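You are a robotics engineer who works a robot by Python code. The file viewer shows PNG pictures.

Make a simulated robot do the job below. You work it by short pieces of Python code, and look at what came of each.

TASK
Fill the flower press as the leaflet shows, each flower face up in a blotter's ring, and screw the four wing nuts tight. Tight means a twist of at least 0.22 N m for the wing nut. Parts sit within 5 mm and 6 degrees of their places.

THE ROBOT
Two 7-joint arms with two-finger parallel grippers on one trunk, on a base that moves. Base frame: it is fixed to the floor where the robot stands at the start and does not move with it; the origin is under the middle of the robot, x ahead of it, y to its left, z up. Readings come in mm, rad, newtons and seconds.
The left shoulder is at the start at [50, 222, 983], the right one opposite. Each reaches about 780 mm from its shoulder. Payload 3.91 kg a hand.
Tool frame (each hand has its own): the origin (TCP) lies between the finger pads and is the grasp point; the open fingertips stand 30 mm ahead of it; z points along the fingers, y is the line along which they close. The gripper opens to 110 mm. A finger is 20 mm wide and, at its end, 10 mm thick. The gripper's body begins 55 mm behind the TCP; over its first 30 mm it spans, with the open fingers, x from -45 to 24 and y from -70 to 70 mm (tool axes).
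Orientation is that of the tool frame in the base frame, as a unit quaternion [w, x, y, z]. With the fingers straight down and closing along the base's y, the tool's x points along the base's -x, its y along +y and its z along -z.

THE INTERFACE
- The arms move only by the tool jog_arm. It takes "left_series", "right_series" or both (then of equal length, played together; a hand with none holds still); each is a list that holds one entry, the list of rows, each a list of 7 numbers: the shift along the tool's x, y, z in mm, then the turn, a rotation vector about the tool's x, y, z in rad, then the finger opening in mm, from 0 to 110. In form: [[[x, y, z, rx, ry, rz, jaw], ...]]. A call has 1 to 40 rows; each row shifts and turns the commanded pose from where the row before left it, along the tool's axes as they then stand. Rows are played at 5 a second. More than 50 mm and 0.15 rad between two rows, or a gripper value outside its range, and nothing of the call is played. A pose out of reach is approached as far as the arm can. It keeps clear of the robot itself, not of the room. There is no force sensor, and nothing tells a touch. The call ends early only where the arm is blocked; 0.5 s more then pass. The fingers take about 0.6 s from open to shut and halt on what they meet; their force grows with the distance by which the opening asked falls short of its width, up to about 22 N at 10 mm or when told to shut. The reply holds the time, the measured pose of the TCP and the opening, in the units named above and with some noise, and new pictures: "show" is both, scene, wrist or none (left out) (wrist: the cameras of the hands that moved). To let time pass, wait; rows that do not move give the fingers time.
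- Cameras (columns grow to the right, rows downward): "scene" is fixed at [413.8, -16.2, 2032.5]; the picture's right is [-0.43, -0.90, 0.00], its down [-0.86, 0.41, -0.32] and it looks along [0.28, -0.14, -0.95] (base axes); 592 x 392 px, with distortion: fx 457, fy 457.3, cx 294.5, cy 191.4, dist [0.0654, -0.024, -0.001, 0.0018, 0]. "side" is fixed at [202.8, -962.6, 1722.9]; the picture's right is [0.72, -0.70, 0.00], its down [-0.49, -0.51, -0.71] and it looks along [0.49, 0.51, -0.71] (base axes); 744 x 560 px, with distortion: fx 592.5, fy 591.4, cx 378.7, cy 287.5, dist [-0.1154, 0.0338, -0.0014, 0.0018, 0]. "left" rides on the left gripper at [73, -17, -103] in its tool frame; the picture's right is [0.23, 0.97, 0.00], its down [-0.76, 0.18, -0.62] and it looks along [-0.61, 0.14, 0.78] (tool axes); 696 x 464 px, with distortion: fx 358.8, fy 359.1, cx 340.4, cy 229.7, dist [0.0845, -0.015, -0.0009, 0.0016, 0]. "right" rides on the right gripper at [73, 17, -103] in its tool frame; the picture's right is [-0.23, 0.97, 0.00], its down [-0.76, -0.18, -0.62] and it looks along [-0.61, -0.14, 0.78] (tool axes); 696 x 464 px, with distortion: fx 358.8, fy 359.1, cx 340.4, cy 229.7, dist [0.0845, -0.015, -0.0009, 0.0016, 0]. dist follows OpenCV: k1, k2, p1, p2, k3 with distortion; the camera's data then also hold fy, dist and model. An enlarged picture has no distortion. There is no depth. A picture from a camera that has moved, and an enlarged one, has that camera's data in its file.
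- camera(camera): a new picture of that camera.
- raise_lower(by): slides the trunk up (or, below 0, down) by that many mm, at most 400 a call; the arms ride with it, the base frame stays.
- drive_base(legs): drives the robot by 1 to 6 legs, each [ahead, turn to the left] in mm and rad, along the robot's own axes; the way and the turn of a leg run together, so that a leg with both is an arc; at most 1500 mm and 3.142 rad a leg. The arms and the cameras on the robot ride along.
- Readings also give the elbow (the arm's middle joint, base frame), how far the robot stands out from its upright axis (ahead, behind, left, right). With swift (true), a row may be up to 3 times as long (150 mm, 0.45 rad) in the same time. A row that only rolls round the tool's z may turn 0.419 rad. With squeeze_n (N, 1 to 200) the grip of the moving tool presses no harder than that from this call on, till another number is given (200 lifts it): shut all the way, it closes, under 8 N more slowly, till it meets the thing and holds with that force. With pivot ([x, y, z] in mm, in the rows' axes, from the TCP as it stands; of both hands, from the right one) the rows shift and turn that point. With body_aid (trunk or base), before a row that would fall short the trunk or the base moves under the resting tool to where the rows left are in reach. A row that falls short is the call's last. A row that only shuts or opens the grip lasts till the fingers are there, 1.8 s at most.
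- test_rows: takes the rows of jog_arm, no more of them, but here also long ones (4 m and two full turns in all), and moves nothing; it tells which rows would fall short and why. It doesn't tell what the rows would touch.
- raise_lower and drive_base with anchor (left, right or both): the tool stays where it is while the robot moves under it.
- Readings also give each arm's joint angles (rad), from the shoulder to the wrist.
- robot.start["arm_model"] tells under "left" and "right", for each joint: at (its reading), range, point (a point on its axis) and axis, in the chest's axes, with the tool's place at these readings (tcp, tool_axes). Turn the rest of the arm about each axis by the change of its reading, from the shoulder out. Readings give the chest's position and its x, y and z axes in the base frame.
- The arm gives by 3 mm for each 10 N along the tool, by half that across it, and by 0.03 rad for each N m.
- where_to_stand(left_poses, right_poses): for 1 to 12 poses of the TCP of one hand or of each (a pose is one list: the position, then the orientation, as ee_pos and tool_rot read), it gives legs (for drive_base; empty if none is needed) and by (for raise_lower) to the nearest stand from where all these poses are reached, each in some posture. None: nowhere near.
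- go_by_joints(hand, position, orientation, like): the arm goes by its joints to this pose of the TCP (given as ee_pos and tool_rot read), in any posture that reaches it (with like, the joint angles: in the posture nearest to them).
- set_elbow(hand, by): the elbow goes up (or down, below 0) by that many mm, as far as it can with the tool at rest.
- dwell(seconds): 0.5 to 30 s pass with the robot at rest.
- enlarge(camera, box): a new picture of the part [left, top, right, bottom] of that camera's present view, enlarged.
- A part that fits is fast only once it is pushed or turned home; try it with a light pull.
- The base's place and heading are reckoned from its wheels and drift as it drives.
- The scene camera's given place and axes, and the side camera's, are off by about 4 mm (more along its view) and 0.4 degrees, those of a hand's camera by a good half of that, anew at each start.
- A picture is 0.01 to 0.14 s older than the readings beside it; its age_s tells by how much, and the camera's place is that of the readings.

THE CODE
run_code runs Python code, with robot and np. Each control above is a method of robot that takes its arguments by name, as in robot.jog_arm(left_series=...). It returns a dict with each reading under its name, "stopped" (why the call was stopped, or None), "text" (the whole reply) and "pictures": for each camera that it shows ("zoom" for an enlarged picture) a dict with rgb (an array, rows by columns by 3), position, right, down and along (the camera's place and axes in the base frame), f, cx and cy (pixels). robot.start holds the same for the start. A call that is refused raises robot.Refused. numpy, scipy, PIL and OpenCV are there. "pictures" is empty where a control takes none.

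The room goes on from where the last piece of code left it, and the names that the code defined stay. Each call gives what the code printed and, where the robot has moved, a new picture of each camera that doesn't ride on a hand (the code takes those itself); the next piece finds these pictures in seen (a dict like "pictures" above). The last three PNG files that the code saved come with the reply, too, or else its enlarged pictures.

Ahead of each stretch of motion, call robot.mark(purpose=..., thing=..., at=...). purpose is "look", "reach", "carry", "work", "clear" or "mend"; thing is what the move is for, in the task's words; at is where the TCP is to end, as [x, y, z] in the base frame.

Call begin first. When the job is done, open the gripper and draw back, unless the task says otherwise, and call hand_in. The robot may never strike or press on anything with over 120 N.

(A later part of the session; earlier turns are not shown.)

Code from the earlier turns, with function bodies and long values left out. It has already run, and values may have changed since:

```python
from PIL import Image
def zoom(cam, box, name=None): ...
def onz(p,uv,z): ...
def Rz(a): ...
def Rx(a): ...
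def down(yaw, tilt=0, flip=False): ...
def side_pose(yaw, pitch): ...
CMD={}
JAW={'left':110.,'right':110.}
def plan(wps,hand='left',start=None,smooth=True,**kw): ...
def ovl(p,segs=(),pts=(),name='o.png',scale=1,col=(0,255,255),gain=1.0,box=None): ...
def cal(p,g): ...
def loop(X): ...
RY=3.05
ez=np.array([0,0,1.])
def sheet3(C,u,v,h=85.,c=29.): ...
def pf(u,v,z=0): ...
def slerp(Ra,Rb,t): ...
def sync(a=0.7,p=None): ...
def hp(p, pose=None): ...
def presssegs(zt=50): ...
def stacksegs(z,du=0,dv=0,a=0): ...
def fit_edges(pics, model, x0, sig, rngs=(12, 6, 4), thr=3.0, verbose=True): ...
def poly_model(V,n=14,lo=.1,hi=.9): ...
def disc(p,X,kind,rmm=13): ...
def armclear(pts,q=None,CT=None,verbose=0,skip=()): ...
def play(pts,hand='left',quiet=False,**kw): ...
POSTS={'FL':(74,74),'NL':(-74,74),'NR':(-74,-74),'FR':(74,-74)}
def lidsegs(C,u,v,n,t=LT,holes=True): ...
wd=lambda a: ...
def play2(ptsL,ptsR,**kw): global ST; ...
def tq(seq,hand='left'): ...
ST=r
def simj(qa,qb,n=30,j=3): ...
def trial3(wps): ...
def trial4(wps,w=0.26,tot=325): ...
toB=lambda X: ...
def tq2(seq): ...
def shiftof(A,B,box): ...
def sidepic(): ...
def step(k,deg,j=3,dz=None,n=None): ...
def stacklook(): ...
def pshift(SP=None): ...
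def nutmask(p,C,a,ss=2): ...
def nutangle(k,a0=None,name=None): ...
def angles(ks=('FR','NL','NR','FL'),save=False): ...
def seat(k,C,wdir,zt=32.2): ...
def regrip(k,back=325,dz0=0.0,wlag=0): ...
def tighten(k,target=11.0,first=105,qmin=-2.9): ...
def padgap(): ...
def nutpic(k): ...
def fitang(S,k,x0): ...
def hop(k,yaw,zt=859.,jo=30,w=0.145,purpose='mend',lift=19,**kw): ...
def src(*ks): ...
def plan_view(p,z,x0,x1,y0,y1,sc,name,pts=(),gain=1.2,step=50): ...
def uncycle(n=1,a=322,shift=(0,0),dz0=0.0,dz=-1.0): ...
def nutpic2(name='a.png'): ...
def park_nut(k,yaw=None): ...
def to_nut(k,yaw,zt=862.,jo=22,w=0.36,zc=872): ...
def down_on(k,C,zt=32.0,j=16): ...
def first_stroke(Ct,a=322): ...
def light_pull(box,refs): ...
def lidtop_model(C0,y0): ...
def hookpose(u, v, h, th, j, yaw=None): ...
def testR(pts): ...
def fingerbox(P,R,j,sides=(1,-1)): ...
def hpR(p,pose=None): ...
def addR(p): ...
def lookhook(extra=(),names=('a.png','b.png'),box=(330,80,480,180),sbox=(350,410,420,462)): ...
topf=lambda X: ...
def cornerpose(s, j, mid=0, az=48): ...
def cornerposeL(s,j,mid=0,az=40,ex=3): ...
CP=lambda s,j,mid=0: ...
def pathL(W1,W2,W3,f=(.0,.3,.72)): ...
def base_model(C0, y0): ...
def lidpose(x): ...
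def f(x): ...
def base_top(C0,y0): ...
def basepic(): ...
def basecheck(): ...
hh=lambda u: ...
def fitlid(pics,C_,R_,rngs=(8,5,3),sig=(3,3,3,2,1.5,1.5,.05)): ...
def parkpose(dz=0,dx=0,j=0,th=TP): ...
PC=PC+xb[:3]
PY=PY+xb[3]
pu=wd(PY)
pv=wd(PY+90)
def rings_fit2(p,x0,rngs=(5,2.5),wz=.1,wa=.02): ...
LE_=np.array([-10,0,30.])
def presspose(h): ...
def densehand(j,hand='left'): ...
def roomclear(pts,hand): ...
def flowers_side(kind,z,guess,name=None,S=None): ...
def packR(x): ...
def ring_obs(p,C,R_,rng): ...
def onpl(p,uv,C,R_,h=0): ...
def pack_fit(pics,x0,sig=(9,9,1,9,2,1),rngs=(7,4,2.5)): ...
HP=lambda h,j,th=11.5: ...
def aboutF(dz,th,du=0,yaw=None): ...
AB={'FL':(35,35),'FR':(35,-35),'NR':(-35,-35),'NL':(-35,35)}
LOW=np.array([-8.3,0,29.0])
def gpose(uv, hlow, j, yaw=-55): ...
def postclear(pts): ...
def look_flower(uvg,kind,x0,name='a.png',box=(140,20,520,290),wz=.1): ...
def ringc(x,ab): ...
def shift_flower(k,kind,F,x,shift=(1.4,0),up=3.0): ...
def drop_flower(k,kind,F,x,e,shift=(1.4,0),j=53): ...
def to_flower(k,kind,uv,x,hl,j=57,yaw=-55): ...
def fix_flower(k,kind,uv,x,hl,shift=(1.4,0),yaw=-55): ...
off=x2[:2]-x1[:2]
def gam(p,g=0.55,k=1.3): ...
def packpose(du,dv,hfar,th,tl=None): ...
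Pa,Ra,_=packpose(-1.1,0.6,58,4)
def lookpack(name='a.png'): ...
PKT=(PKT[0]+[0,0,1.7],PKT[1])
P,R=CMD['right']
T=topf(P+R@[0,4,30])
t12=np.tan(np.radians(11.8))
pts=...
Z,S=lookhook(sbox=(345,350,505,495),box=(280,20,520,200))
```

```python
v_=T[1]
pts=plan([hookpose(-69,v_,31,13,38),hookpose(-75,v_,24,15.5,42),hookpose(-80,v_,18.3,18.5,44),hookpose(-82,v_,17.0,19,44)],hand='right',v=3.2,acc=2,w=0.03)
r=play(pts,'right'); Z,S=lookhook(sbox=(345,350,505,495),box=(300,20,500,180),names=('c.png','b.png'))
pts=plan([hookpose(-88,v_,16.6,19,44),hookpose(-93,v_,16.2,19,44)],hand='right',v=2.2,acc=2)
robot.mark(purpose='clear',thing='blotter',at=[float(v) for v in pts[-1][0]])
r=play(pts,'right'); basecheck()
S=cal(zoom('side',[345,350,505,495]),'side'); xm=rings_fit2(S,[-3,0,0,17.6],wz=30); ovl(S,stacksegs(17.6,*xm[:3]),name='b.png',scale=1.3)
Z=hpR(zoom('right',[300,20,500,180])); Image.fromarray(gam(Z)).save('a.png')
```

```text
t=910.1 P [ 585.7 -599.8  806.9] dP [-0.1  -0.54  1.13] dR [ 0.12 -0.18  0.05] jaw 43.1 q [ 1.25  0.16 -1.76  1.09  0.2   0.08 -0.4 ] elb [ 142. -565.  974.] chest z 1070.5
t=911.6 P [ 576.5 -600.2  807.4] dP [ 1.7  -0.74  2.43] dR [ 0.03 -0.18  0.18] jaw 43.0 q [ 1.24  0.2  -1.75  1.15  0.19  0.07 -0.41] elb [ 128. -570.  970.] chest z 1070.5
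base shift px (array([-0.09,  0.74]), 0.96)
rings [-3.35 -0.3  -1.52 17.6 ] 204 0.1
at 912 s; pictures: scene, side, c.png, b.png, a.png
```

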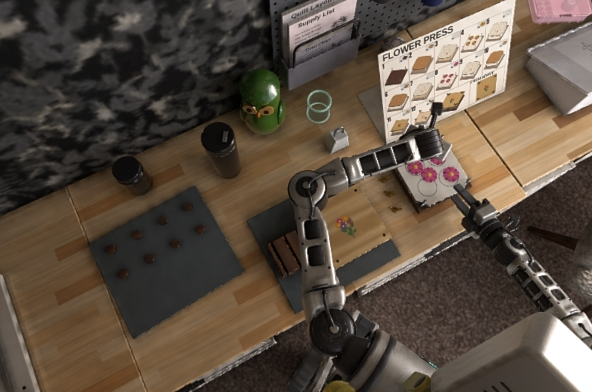

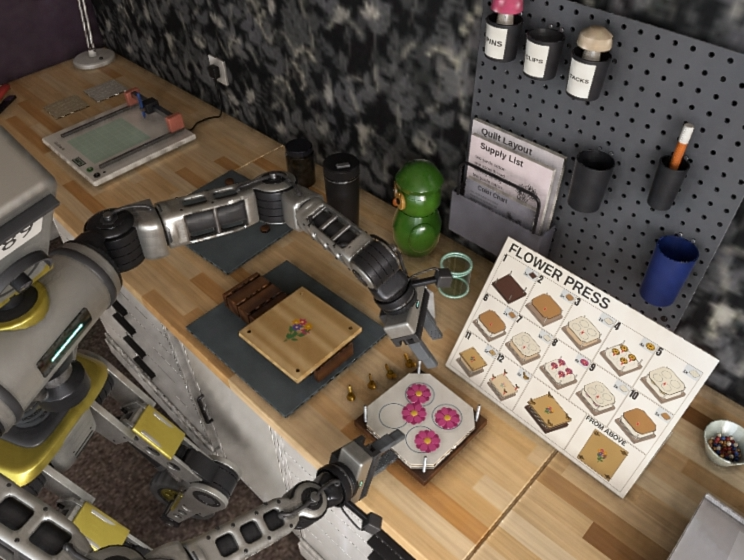

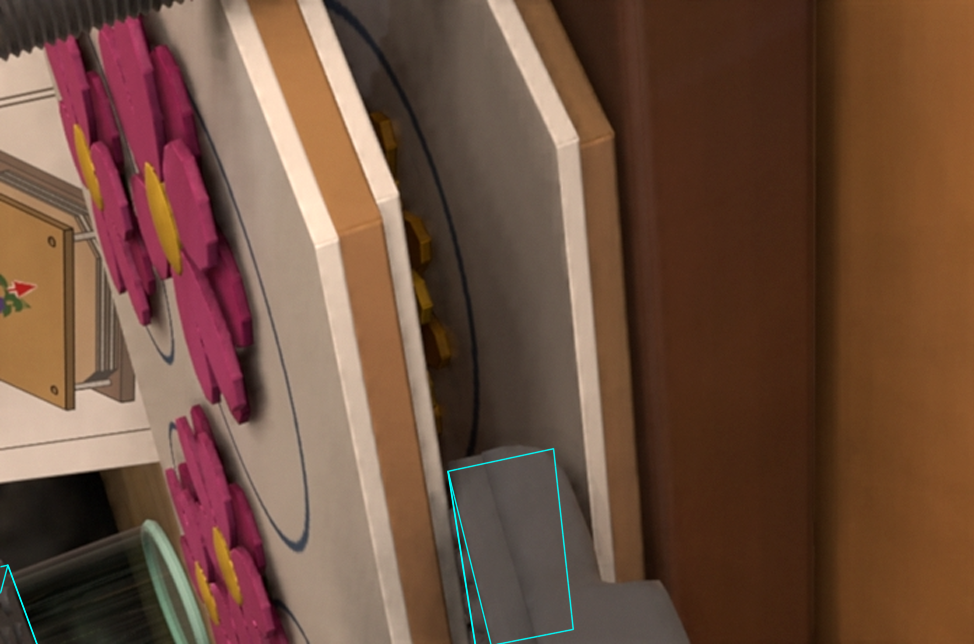

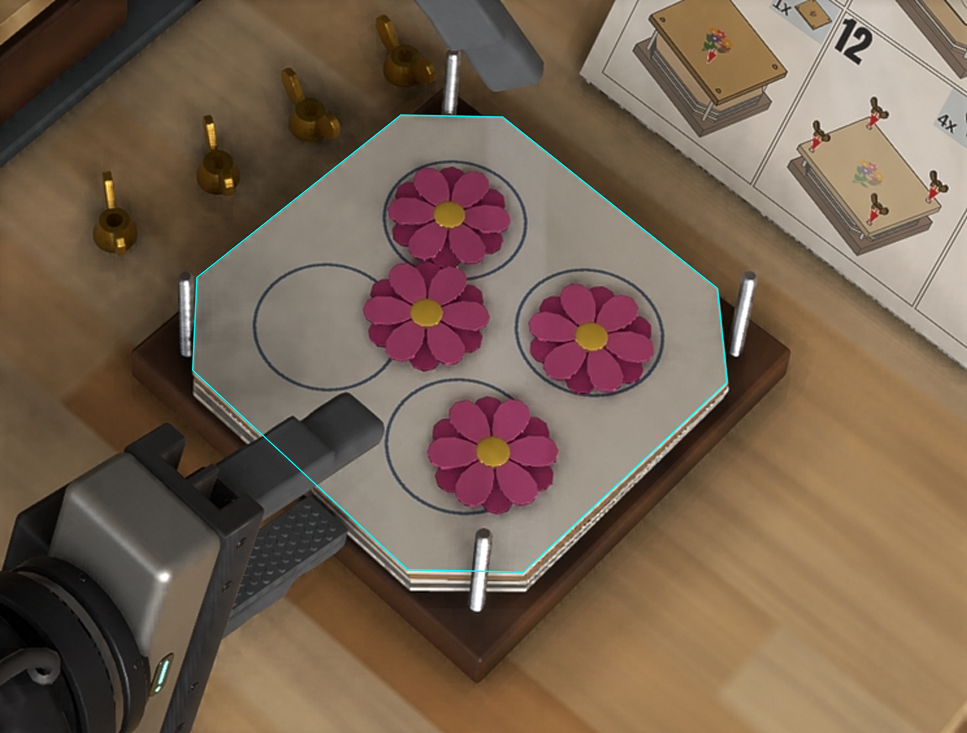

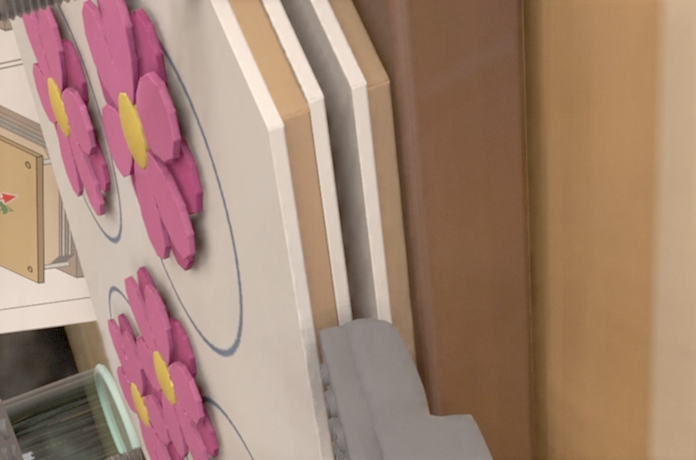

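```python
PF={}
for k,g in dict(FR=(32,-38),NR=(-32,-46),NL=(-6,12),FL=(33,37)).items():
    X=pf(*ringc(xm,g),17.6+3.7); uv,_=disc(S,X,'p'); PF[k]=topf(onz(S,uv,X[2]))[:2]
print(PF)
Sk_=cal(zoom('side',[230,275,370,390]),'side'); Ck_=cal(zoom('scene',[295,175,400,275]),'scene')
x=fit_edges([Sk_],lidtop_model(np.array([648.,-281,804]),RY),[0,0,0,0],(5,5,.01,3),rngs=(14,6,3)); LK=np.array([648.,-281,804])+x[:3]; LKY=RY+x[3]; print(LK,LKY)
ovl(Sk_,lidsegs(LK-ez*6,wd(LKY),wd(LKY+90),ez,12)+loop(sheet3(LK-ez*18+wd(LKY)*3,wd(LKY),wd(LKY+90))),name='a.png',scale=1.3,gain=1.2)
ovl(Ck_,lidsegs(LK-ez*6,wd(LKY),wd(LKY+90),ez,12)[4:8],name='b.png',scale=1.3,gain=1.2)
zoom('side',[300,330,365,385],'c.png')
```

```text
{'FR': array([ 27.64, -39.59]), 'NR': array([-35.06, -45.67]), 'NL': array([-8.5, 11.4]), 'FL': array([30.74, 35.28])}
fit [-2.85 -2.54 -0.    0.77] n [90] med 0.2
[ 645.15 -283.54  804.  ] 3.817770062739898
at 912 s; pictures: a.png, b.png, c.png
```

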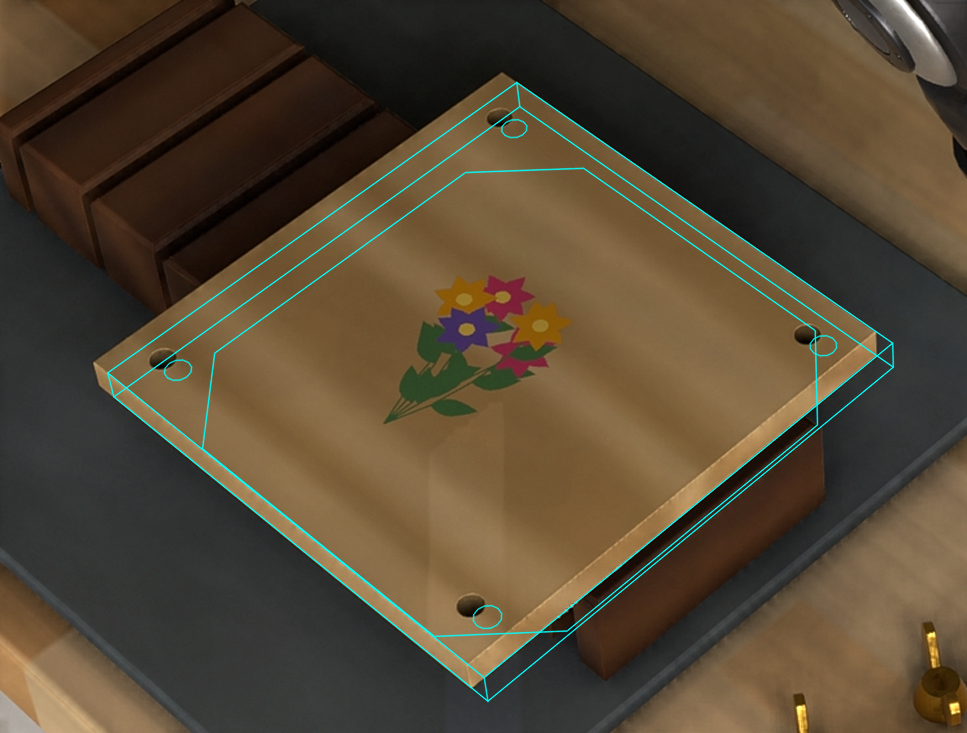

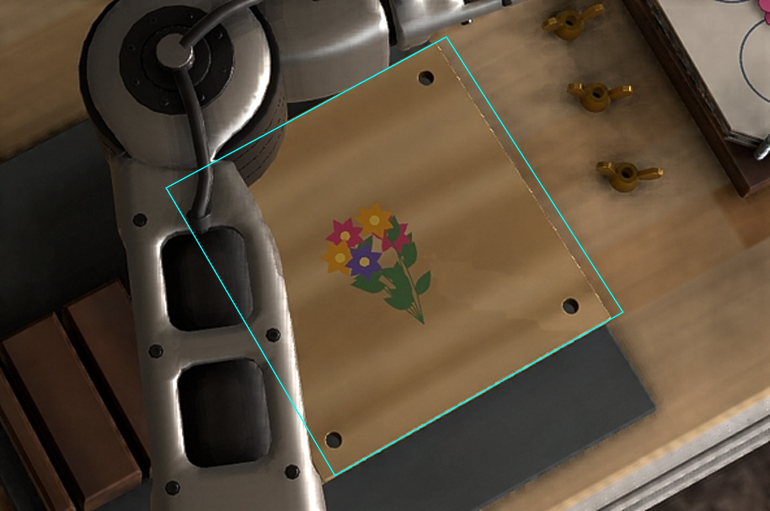

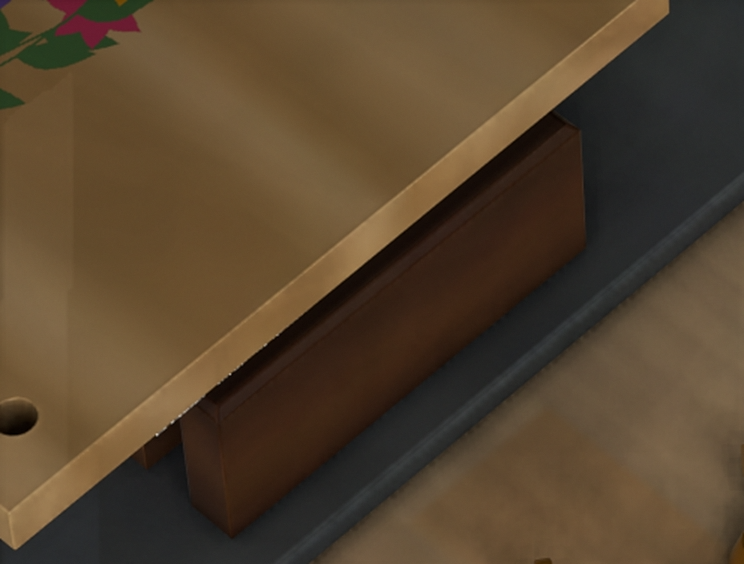

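```python
def lid_sil(C0,R0):
    def m(x,p):
        C=C0+x[:3]; Rr=Rz(x[3])@R0@Rx(x[4])@Rz(x[5]); u,v,n=Rr[:,2],-Rr[:,0],-Rr[:,1]
        X,T=poly_model(np.array([C+u*a*90+v*b*90+n*6 for a,b in((1,1),(-1,1),(-1,-1),(1,-1))]),30,.04,.96)
        f=((p['position']-X)*np.cross(T,n)).sum(1)>0; Xs=[X-n*12*f[:,None]]; Ts=[T]
        for a,b in POSTS.values():
            an=np.arange(24)*np.pi/12; Xs.append(C+u*a+v*b+n*6+4.1*(np.outer(np.cos(an),u)+np.outer(np.sin(an),v))); Ts.append(np.outer(-np.sin(an),u)+np.outer(np.cos(an),v))
        return np.vstack(Xs),np.vstack(Ts)
    return m
def fitlid(pics,C_,R_,rngs=(8,4,3),sig=(3,3,1.5,2,1,1)):
    x=fit_edges(pics,lid_sil(C_,R_),np.zeros(6),sig,rngs=rngs); C_=C_+x[:3]; R_=Rz(x[3])@R_@Rx(x[4])@Rz(x[5]); u_,v_=R_[:,2],-R_[:,0]
    print('lid',C_,'yaw',np.degrees(np.arctan2(u_[1],u_[0])).round(2),'tilt',np.degrees(np.arcsin(-u_[2])).round(2),'roll',np.degrees(np.arcsin(v_[2])).round(2)); return C_,R_
CK,RK=fitlid([Sk_,Ck_],np.array([645.,-278.5,798]),side_pose(3.8,0),sig=(3,3,1,1,.2,.2)); LKY=np.degrees(np.arctan2(RK[1,2],RK[0,2])); ku,kv=wd(LKY),wd(LKY+90)
def rackpose(u,h,th,j,v=0):
    R_=side_pose(LKY,th); T_=np.array([CK[0],CK[1],CK[2]-6])+ku*u+kv*v+ez*h; return T_-R_@[0,j/2,30],R_,j
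P,R=CMD['right']; Pa,Ra,_=rackpose(-104,9.5,4,50)
ptsR=plan([(P-pu*45+ez*12,slerp(R,Ra,.2),46),(np.array([505,-450,835.]),slerp(R,Ra,.7),48),(Pa-ku*14-kv*30+ez*3,Ra,50),(Pa,Ra,50)],hand='right',v=40,acc=10)
print(len(ptsR),testR(ptsR),roomclear(ptsR,'right'))
P,R=CMD['left']; Pg,Rg_,_=gpose(PF['NL']+off,17.6+14,57,yaw=6)
ptsL=[(P,R,57)]*3+plan([((P+Pg)/2+ez*20,slerp(R,Rg_,.65),57),(Pg+ez*22,Rg_,57),(Pg,Rg_,57)],v=30,acc=8)
nx=plan([gpose(PF['NL']+off,20,57,yaw=6)],start=ptsL[-1]); print(len(ptsL),tq(ptsL+nx),postclear(ptsL+nx)); o=armclear(ptsL+nx)
n=max(len(ptsL),len(ptsR)); print([round(float(np.linalg.norm((a[0]+densehand(a[2])@a[1].T)[:,None]-(b[0]+densehand(b[2],'right')@b[1].T)[None],axis=2).min())) for a,b in zip(ptsL+[ptsL[-1]]*n,ptsR+[ptsR[-1]]*(n-len(ptsR)))])
```

```text
fit [-0.52  1.97  0.23  0.04  0.13  0.1 ] n [216, 172] med 0.49
lid [ 644.48 -276.53  798.23] yaw 3.84 tilt -0.13 roll 0.1
13 every row is in reach [(27, 180, 12), (31, 191, 24), (40, 204, 49), (48, 180, 59), (52, 143, 62), (55, 107, 64), (56, 72, 74), (56, 43, 98), (50, 34, 129), (49, 32, 161), (48, 30, 185), (45, 22, 197), (44, 17, 198)]
15 every row is in reach 27.5
arm clearance (1000000000.0,) max err 0.0 end elbow [ 619. -295. 1007.] q [ 1.34  0.33 -1.49  1.06  0.89 -1.64 -1.25]
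[124, 137, 144, 132, 128, 134, 133, 142, 157, 180, 195, 209, 202, 199, 198]
at 912 s; pictures: scene, side
```

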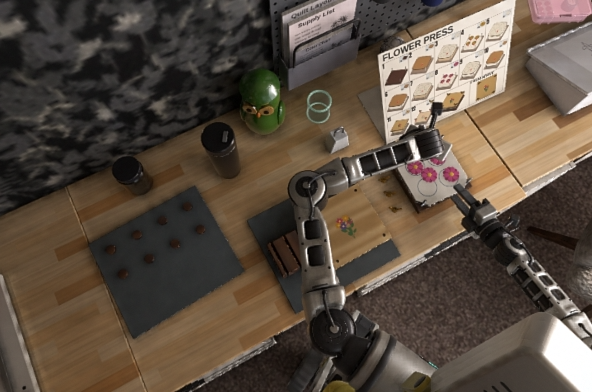

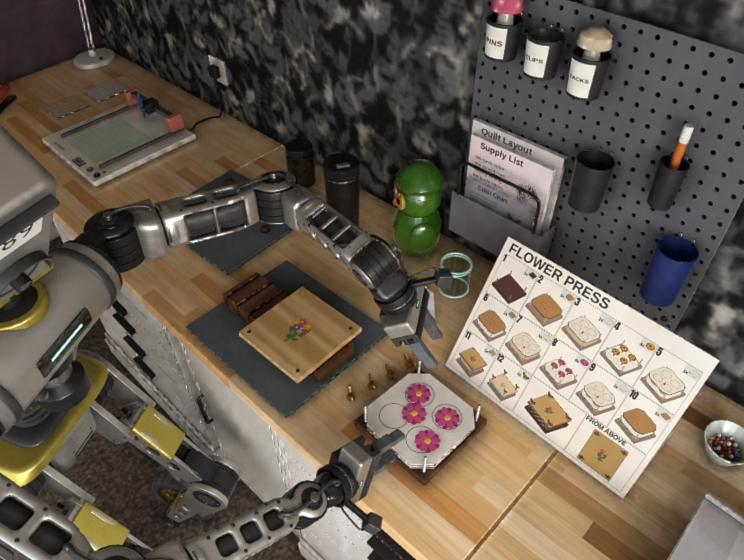

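```python
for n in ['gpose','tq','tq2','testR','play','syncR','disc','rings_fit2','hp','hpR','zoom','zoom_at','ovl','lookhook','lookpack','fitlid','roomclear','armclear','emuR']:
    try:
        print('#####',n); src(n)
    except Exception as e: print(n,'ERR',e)
print(AB,POSTS)
for P_,R_,j_ in ptsL: print(topf(P_).round(1),j_)
for P_,R_,j_ in ptsR: print(P_.round(1),j_)
```

```text
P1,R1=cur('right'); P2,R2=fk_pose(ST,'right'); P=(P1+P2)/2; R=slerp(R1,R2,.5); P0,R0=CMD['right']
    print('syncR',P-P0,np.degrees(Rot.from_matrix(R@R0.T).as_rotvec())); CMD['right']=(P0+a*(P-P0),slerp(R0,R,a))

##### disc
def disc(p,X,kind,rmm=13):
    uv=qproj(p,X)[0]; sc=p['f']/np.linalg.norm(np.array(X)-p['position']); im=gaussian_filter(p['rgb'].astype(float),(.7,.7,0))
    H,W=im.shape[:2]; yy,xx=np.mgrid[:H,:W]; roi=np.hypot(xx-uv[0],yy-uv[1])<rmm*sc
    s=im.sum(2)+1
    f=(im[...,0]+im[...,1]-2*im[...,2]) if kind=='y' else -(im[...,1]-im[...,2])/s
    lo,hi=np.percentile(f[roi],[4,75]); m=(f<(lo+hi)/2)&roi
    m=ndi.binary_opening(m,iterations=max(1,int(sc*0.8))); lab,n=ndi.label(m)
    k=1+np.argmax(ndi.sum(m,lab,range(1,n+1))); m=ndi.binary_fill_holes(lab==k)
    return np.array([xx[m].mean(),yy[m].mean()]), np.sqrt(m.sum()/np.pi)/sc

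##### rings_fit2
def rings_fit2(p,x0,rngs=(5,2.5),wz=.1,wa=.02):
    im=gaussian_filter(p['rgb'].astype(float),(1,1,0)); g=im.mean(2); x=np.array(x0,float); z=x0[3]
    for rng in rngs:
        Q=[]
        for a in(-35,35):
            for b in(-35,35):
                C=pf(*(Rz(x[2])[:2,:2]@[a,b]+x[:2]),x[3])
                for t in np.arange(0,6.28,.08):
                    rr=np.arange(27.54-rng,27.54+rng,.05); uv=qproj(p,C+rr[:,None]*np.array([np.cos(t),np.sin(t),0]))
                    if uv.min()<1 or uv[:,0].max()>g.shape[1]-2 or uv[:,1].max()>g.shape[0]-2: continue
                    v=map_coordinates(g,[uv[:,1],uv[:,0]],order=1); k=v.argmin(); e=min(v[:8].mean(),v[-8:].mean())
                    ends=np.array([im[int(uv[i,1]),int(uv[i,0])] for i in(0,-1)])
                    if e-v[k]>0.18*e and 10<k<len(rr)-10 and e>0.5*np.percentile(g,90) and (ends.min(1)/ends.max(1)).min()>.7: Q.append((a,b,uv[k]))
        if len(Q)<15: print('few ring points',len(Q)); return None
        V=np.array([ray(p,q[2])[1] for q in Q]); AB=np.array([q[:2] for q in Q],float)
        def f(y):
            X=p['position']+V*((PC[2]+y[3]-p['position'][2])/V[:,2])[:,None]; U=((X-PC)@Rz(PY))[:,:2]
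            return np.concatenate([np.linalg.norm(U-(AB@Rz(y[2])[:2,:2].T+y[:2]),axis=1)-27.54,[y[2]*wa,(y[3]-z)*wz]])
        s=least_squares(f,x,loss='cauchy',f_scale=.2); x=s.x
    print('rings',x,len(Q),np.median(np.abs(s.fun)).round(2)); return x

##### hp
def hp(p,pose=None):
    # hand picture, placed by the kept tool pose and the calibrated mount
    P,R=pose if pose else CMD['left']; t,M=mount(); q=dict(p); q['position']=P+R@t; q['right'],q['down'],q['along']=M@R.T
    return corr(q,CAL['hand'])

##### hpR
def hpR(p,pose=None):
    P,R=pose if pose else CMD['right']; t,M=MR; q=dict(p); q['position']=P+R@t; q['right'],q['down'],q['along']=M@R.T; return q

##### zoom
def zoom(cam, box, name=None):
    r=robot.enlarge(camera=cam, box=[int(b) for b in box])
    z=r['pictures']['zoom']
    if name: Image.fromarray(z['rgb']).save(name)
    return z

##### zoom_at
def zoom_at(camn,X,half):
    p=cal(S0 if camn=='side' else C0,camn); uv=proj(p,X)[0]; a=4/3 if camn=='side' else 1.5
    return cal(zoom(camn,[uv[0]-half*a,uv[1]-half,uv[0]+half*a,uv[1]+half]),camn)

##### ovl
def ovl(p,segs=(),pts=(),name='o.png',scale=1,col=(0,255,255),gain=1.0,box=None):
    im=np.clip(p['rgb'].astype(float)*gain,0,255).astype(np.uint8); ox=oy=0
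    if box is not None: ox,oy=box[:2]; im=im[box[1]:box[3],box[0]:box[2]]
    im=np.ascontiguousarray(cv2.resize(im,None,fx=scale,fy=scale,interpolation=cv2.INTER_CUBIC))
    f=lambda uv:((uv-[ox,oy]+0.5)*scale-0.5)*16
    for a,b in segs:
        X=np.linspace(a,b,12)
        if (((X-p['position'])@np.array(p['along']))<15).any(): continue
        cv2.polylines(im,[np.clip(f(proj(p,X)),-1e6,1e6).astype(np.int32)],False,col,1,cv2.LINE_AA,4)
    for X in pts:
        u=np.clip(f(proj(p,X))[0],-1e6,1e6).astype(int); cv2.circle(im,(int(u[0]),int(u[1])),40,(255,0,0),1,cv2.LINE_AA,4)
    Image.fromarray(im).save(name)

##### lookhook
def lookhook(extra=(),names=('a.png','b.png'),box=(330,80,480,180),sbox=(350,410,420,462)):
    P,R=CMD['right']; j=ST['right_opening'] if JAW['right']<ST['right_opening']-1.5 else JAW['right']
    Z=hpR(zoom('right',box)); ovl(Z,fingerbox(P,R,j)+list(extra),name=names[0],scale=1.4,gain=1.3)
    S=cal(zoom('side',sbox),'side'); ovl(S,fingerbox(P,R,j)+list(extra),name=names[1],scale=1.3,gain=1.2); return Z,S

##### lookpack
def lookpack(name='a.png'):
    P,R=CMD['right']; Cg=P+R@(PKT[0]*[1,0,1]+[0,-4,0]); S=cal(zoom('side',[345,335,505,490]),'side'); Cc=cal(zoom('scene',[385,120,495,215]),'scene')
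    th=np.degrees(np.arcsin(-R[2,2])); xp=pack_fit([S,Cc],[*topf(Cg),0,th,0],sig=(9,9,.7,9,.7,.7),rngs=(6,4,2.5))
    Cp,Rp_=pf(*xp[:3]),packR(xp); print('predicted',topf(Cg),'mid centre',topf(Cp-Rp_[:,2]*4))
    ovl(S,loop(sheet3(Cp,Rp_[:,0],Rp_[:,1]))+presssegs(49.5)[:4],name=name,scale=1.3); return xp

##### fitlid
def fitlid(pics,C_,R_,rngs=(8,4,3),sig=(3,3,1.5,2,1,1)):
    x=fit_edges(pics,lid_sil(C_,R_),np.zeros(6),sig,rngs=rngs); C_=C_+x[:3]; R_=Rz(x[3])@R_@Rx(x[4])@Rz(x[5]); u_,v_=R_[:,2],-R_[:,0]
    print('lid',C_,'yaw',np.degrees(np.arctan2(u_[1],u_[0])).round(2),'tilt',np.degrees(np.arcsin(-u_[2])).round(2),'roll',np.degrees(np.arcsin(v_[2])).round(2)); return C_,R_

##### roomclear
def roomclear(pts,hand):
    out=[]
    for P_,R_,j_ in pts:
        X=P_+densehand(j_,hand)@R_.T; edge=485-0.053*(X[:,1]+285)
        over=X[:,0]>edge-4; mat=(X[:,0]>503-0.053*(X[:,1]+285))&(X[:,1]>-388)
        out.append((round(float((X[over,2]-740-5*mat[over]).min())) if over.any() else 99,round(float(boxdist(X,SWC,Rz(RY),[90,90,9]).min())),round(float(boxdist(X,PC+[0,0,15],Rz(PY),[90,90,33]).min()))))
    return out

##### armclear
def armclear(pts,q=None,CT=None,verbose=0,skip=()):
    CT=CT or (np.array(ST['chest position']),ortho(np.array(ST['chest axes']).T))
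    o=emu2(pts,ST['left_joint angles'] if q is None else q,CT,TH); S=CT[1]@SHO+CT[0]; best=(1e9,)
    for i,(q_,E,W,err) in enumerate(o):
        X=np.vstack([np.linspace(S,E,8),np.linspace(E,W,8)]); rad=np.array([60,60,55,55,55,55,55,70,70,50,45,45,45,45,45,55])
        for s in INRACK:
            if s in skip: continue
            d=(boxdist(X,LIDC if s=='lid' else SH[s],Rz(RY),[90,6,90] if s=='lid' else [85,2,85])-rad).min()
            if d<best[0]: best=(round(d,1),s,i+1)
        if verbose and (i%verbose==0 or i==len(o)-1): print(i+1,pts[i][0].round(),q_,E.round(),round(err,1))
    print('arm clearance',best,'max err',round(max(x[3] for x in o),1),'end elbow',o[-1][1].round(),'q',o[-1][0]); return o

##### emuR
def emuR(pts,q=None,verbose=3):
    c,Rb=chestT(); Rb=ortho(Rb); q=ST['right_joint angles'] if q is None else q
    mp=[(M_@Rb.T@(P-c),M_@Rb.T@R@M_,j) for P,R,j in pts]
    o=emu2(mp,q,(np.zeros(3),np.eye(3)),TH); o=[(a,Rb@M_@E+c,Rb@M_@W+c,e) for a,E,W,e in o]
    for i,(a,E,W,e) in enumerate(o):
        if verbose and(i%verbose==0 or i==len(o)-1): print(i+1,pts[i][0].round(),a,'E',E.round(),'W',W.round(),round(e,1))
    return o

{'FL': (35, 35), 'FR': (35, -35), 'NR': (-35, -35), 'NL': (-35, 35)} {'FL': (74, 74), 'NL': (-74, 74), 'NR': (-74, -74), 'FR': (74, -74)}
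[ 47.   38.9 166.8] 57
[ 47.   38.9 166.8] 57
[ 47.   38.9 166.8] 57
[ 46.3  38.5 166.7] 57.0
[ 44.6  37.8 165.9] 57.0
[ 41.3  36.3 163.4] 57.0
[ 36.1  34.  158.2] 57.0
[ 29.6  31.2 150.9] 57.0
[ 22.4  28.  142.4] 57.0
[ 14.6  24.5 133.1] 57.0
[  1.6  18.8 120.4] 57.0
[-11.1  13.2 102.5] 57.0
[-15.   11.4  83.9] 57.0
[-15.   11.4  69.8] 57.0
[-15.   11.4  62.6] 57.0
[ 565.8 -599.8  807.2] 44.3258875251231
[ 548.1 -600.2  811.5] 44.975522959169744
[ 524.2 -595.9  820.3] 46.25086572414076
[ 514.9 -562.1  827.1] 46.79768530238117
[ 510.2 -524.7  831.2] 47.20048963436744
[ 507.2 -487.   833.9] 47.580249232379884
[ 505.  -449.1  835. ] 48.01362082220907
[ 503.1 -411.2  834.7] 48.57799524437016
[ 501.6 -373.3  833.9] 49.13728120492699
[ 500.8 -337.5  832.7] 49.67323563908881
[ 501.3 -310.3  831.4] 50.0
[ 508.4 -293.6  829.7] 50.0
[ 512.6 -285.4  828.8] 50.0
at 912 s; pictures: none, as the robot has not moved
```

```python
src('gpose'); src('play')
robot.mark(purpose='mend',thing='pink flower',at=[float(v) for v in ptsL[-1][0]])
play2(ptsL,ptsR)
sync()
Lf=hp(robot.camera(camera='left')['pictures']['left']); Image.fromarray(Lf['rgb']).save('b.png')
F,x,r_=look_flower(PF['NL'],'p',xm); print(F,x,r_)
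```

```text
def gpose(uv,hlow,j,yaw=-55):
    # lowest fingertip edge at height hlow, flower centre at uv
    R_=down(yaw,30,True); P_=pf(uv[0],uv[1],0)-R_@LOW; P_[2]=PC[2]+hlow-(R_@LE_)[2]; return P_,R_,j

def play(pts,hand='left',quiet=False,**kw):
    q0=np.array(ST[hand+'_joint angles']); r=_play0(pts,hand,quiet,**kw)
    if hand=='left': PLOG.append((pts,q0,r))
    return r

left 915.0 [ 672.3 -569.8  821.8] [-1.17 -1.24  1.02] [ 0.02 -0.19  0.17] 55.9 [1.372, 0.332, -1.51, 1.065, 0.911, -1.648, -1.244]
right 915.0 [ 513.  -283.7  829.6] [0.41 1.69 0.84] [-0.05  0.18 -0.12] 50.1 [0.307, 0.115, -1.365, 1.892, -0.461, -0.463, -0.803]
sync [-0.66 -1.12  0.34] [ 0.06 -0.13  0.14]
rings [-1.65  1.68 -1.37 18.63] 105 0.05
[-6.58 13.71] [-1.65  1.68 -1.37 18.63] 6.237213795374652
at 915 s; pictures: scene, side, b.png, a.png
```

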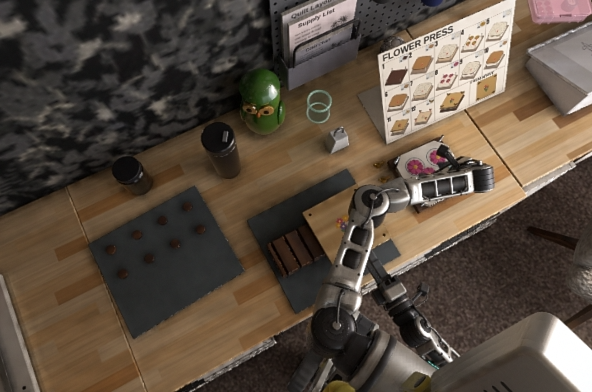

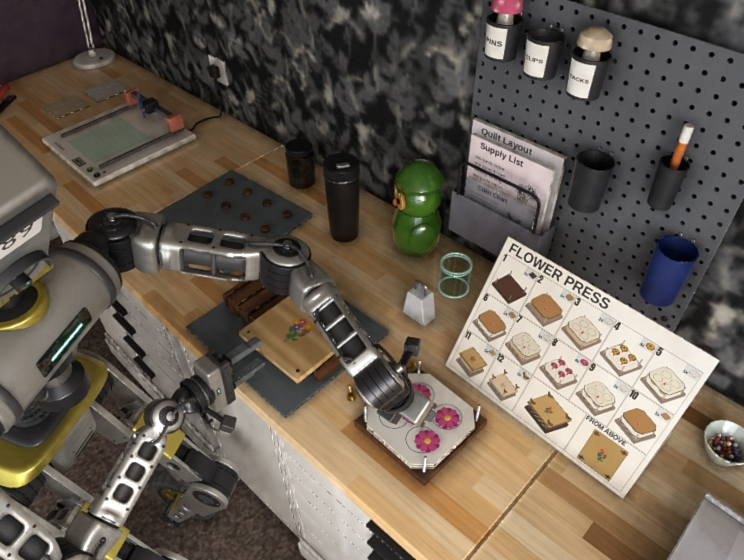

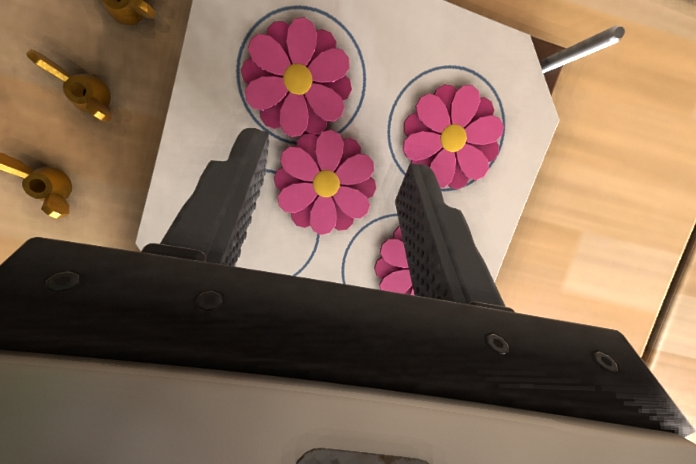

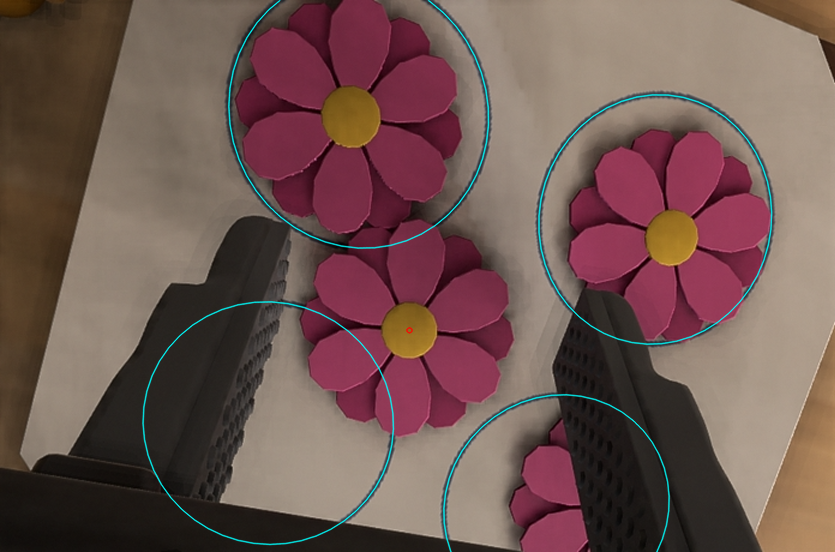

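```python
xh=x.copy(); PFh={'NL':F.copy()}
for k in('FL','FR'):
    Fk,_,rk=look_flower(PF[k]+(xh[:2]-xm[:2]),'p',xh,name=None,box=(200,0,560,260)); PFh[k]=Fk; print(k,Fk,rk,Fk-ringc(xh,AB[k]))
PFh['NR']=PF['NR']+(F-PF['NL']); print(PFh)
print(LOW,LE_)
hl=xh[3]+1.6
Pg,Rg_,_=gpose(PFh['NL'],hl,57,6)
def footclear(P_,R_,j_,others,hmax):
    g=np.array([(x_,s*(j_/2+t),z) for s in(-1,1) for x_ in np.linspace(-10,10,9) for z,tt in((30,10),(27,10),(24,10),(20,10),(12,13)) for t in(0,tt/2,tt)])
    X=np.array([topf(q) for q in P_+g@R_.T]); X=X[X[:,2]<hmax]
    return {k:round(float(np.linalg.norm(X[:,:2]-c,axis=1).min()-23.5),1) for k,c in others.items()} if len(X) else None
print(footclear(Pg,Rg_,57,PFh,xh[3]+6))
print(topf(Pg),topf(CMD['left'][0]))
```

```text
rings [-1.69  1.71 -1.36 18.71] 108 0.05
FL [32.48 37.61] 6.922935087309967 [-1.7   1.78]
rings [-1.68  1.7  -1.36 18.68] 109 0.05
FR [ 29.55 -37.07] 6.614307918614715 [-2.95 -2.92]
{'NL': array([-6.58, 13.71]), 'FL': array([32.48, 37.61]), 'FR': array([ 29.55, -37.07]), 'NR': array([-33.14, -43.36])}
[-8.3  0.  29. ] [-10.   0.  30.]
{'NL': 5.0, 'FL': 12.9, 'FR': 6.7, 'NR': 9.6}
[-13.86  13.08  51.21] [-15.47  10.65  62.82]
at 915 s; pictures: 1438_zoom.png, 1439_zoom.png
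```

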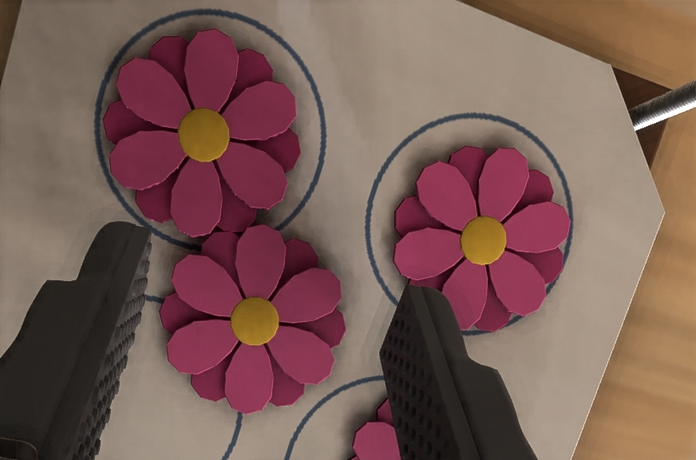

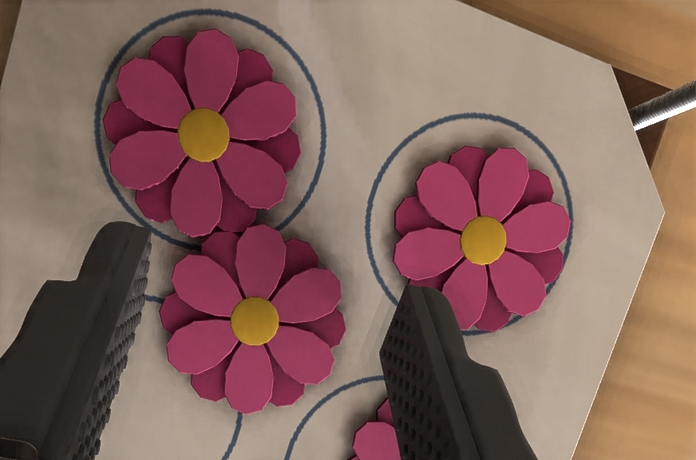

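```python
P,R=CMD['left']
pts=plan([(Pg+ez*6,Rg_,57),(Pg,Rg_,57)],v=10,acc=5); print(len(pts),tq(pts),postclear(pts))
robot.mark(purpose='mend',thing='pink flower',at=[float(v) for v in Pg])
play(pts,quiet=True,squeeze_n=4)
F,x2,r_=look_flower(PFh['NL'],'p',xh); print('off pads',F-PFh['NL'],'tip over blotter',hl-x2[3])
P,R=CMD['left']; dz=(x2[3]+1.6-hl); dz=dz if abs(dz)>0.7 else 0; e=F-PFh['NL']; e=e if np.linalg.norm(e)>2 else e*0
P=P+ez*dz+pu*e[0]+pv*e[1]
play(([(P,R,57)]*2 if (dz or e.any()) else [])+[(P,R,0)],quiet=True)
F,x2,r_=look_flower(F,'p',x2); print('gripped',ST['left_opening'],F,x2)
```

```text
3 every row is in reach 28.2
rings [-1.55  1.48 -1.37 18.61] 91 0.05
off pads [ 0.18 -0.17] tip over blotter 1.6166390916379143
rings [-1.61  1.67 -1.43 18.74] 98 0.05
gripped 45.2 [-1.96 14.69] [-1.61  1.67 -1.43 18.74]
at 917 s; pictures: scene, side, a.png
```

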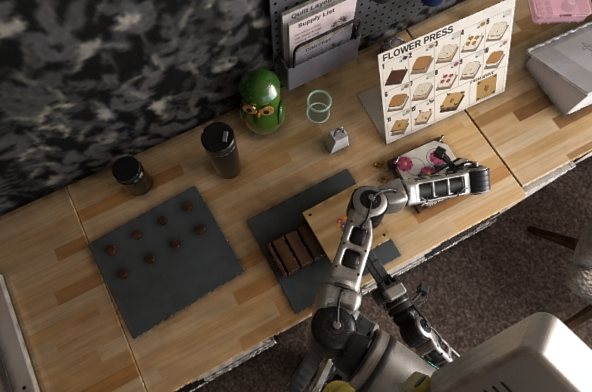

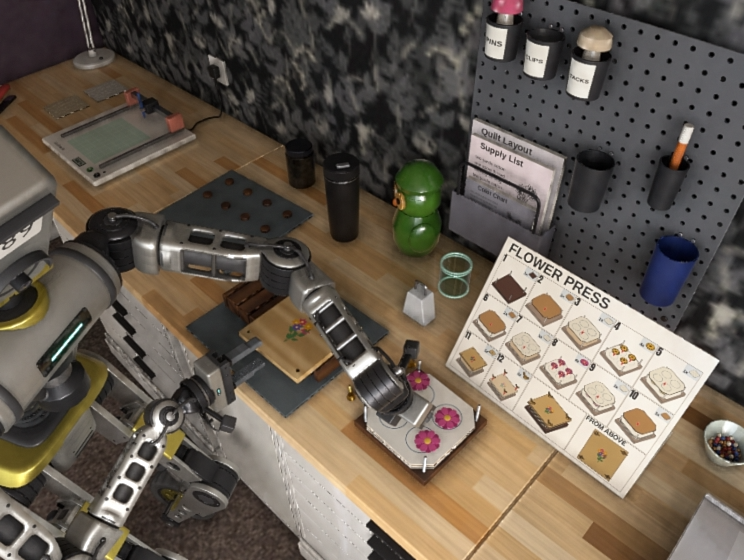

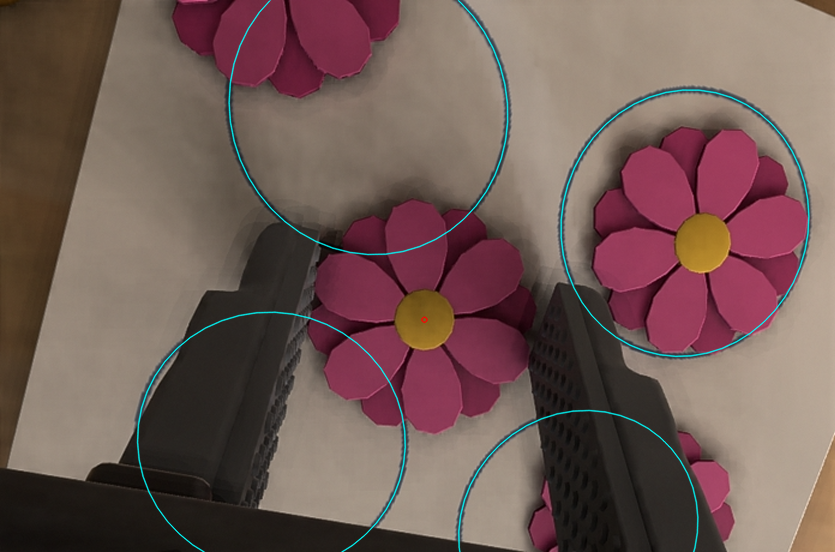

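```python
Lf=hp(robot.camera(camera='left')['pictures']['left']); Image.fromarray(Lf['rgb']).save('b.png')
Z=hp(zoom('left',(230,100,420,250))); ovl(Z,fingerbox(*CMD['left'],ST['left_opening']),name='a.png',scale=1.3,gain=1.3)
S=cal(zoom('side',[355,355,495,475]),'side'); ovl(S,[],name='c.png',scale=1.3)
```

```text
at 917 s; pictures: b.png, a.png, c.png
```

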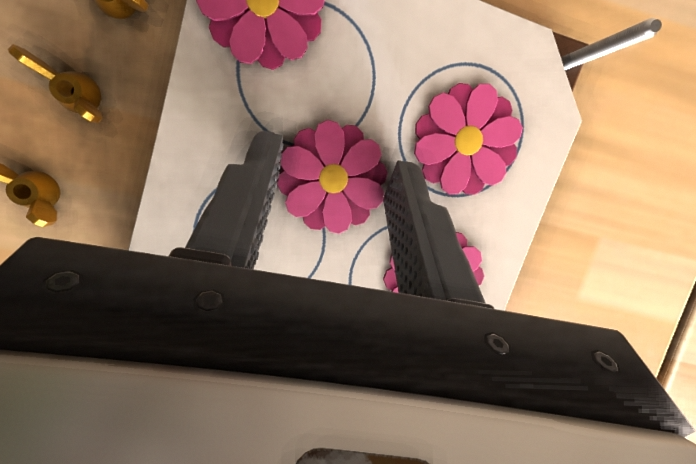

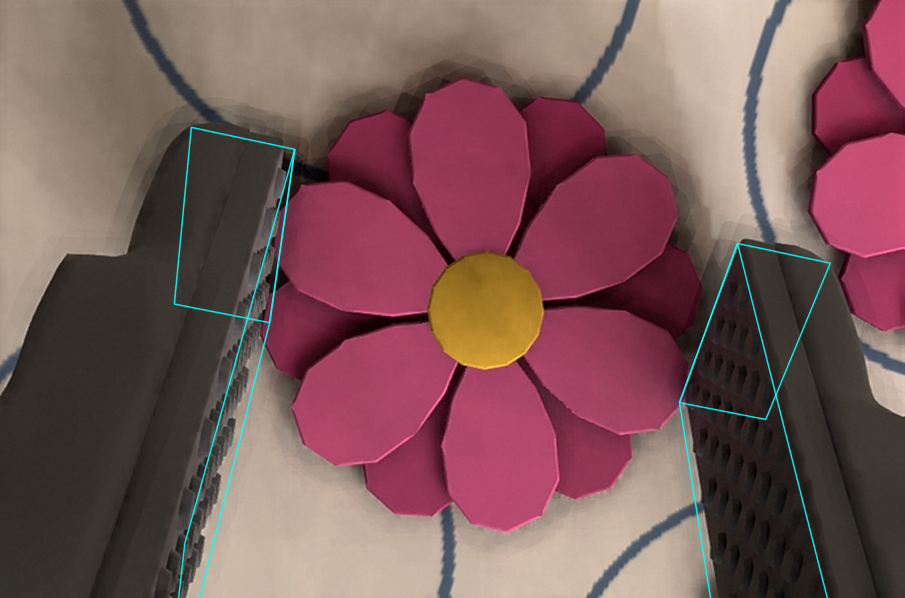

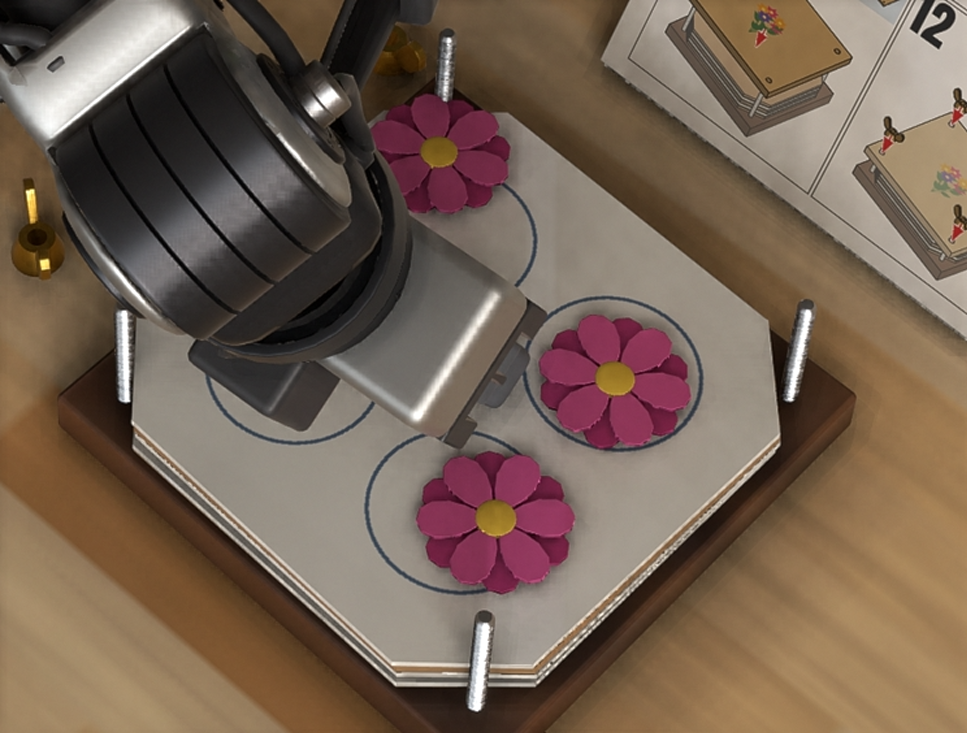

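```python
Sraw=S
def side_flower(S,uvg,x_):
    X=pf(*uvg,x_[3]+3.7); uv,r_=disc(S,X,'p'); return topf(onz(S,uv,X[2]))[:2],r_
xs=rings_fit2(S,xm,wz=.5,wa=.5)
for k,g in(('FL',(53,55)),('FR',PF['FR']),('NR',PF['NR'])):
    f,r_=side_flower(S,g,xm); print(k,f,r_,f-ringc(xs,AB[k])); PFh[k]=f+(x2[:2]-xs[:2])
print(PFh)
P,R=CMD['left']; FT=R.T@(pf(*F,x2[3]+1.6)-P); print('flower in tool',FT)
SHP=np.array([1.3,-0.3])
tgt=ringc(x2,AB['NL'])+SHP
for yw in(6,0,-10,-20,-30,-40,-55,20,30,45):
    R_=down(yw,30,True); P_=pf(*tgt,x2[3]+1.6)-R_@FT
    Pf,Rf,_=gpose(PFh['FL'],hl,57,yw)
    print(yw,'NL target post clear',postclear([(P_,R_,53)]),footclear(P_,R_,53,{k:PFh[k] for k in('FL','FR','NR')},x2[3]+6),'| FL grip',postclear([(Pf,Rf,57),(Pf,Rf,45)]))
```

```text
rings [-4.1  -0.9  -1.47 18.88] 137 0.09
FL [52.8  56.98] 5.742662802888468 [21.02 23.8 ]
FR [ 27.45 -39.66] 5.971055046523029 [-2.54 -2.87]
NR [-35.2 -45.8] 6.096862384399817 [  4.79 -10.81]
{'NL': array([-6.58, 13.71]), 'FL': array([55.29, 59.56]), 'FR': array([ 29.94, -37.09]), 'NR': array([-32.71, -43.23])}
flower in tool [-5.05 -0.57 32.73]
6 NL target post clear 9.8 {'FL': 67.7, 'FR': 47.5, 'NR': 19.7} | FL grip 7.4
0 NL target post clear 12.9 {'FL': 65.0, 'FR': 50.7, 'NR': 19.9} | FL grip 5.0
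-10 NL target post clear 17.9 {'FL': 59.5, 'FR': 56.6, 'NR': 21.1} | FL grip 1.8
-20 NL target post clear 22.3 {'FL': 53.3, 'FR': 62.9, 'NR': 24.2} | FL grip 0.0
-30 NL target post clear 28.0 {'FL': 47.4, 'FR': 69.1, 'NR': 28.8} | FL grip 0.0
-40 NL target post clear 34.2 {'FL': 42.1, 'FR': 73.9, 'NR': 34.3} | FL grip 0.0
-55 NL target post clear 27.8 {'FL': 36.0, 'FR': 74.3, 'NR': 43.7} | FL grip 0.0
20 NL target post clear 5.3 {'FL': 69.7, 'FR': 41.4, 'NR': 19.7} | FL grip 13.1
30 NL target post clear 8.1 {'FL': 65.0, 'FR': 38.7, 'NR': 22.2} | FL grip 17.2
45 NL target post clear 12.1 {'FL': 56.3, 'FR': 37.6, 'NR': 28.8} | FL grip 18.2
at 917 s; pictures: none, as the robot has not moved
```

```python
robot.mark(purpose='mend',thing='pink flower',at=[float(v) for v in (CMD['left'][0]+pu*(tgt-F)[0]+pv*(tgt-F)[1])])
F2,x3,e=shift_flower('NL','p',F,x2,SHP,up=3.0)
print(F2,x3,e)
```

```text
rings [-1.88  2.18 -1.38 17.97] 103 0.04
NL held, off target by [ 0.3  -0.57] opening 45.2
[-34.43  37.14] [-1.88  2.18 -1.38 17.97] [ 0.3  -0.57]
at 919 s; pictures: scene, side, a.png
```

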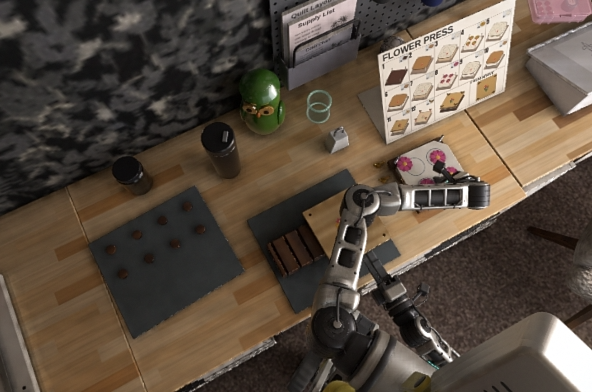

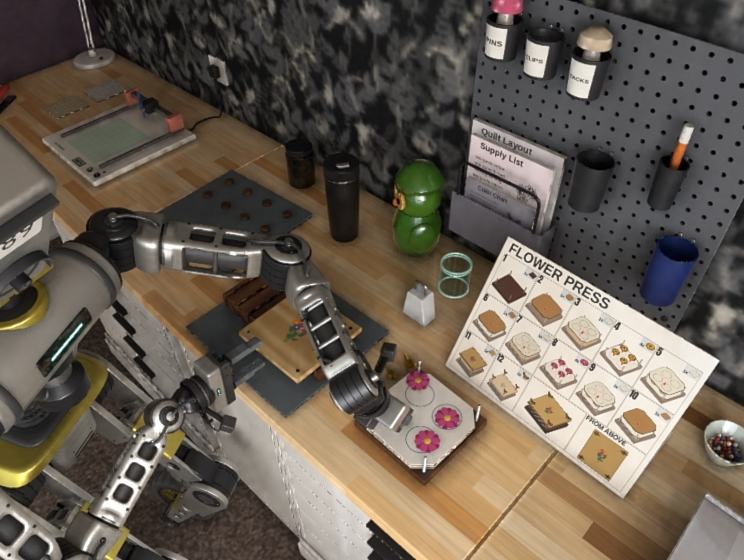

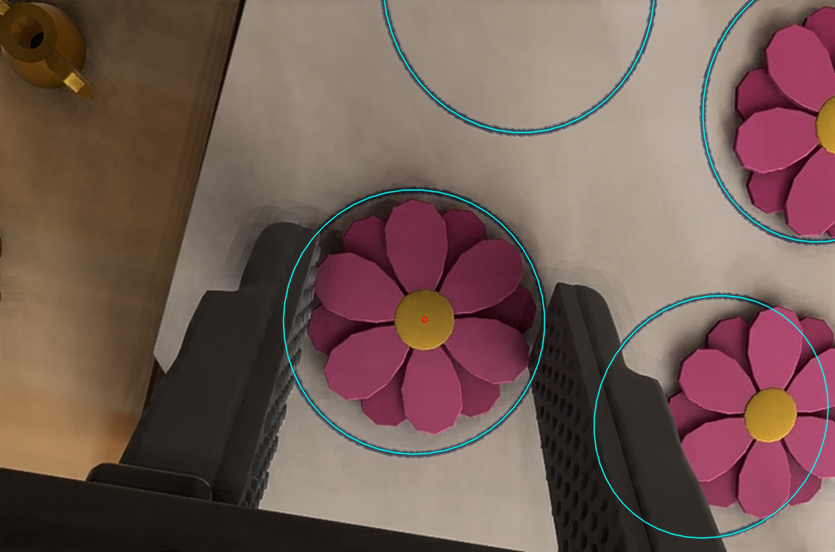

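```python
F3,x4=drop_flower('NL','p',F2,x3,e,SHP)
PFh['NL']=F3
P,R=CMD['left']; print(topf(P))
hl=x2[3]+1.8
for yw in(10,15,20):
    Pg,Rg_,_=gpose(PFh['FL'],hl,57,yw); d=(Pg-P)*[1,1,0]; zt=Pg[2]+13
    z=lambda q,h:np.array([q[0],q[1],h])
    pts=plan([(z(P,max(P[2]+8,zt-4)),R,JAW['left']),(z(P+d*.5,zt+3),slerp(R,Rg_,.5),57),(z(Pg,zt-3),Rg_,57),(Pg,Rg_,57)],v=20,acc=6)
    print(yw,len(pts),tq(pts),postclear(pts))
```

```text
rings [-1.7   1.79 -1.41 18.61] 107 0.04
NL let go, from ring centre [ 1.57 -0.31]
[-46.32  35.62  51.51]
10 9 every row is in reach 12.8
15 9 every row is in reach 12.8
20 9 every row is in reach 12.8
at 920 s; pictures: scene, side, a.png
```

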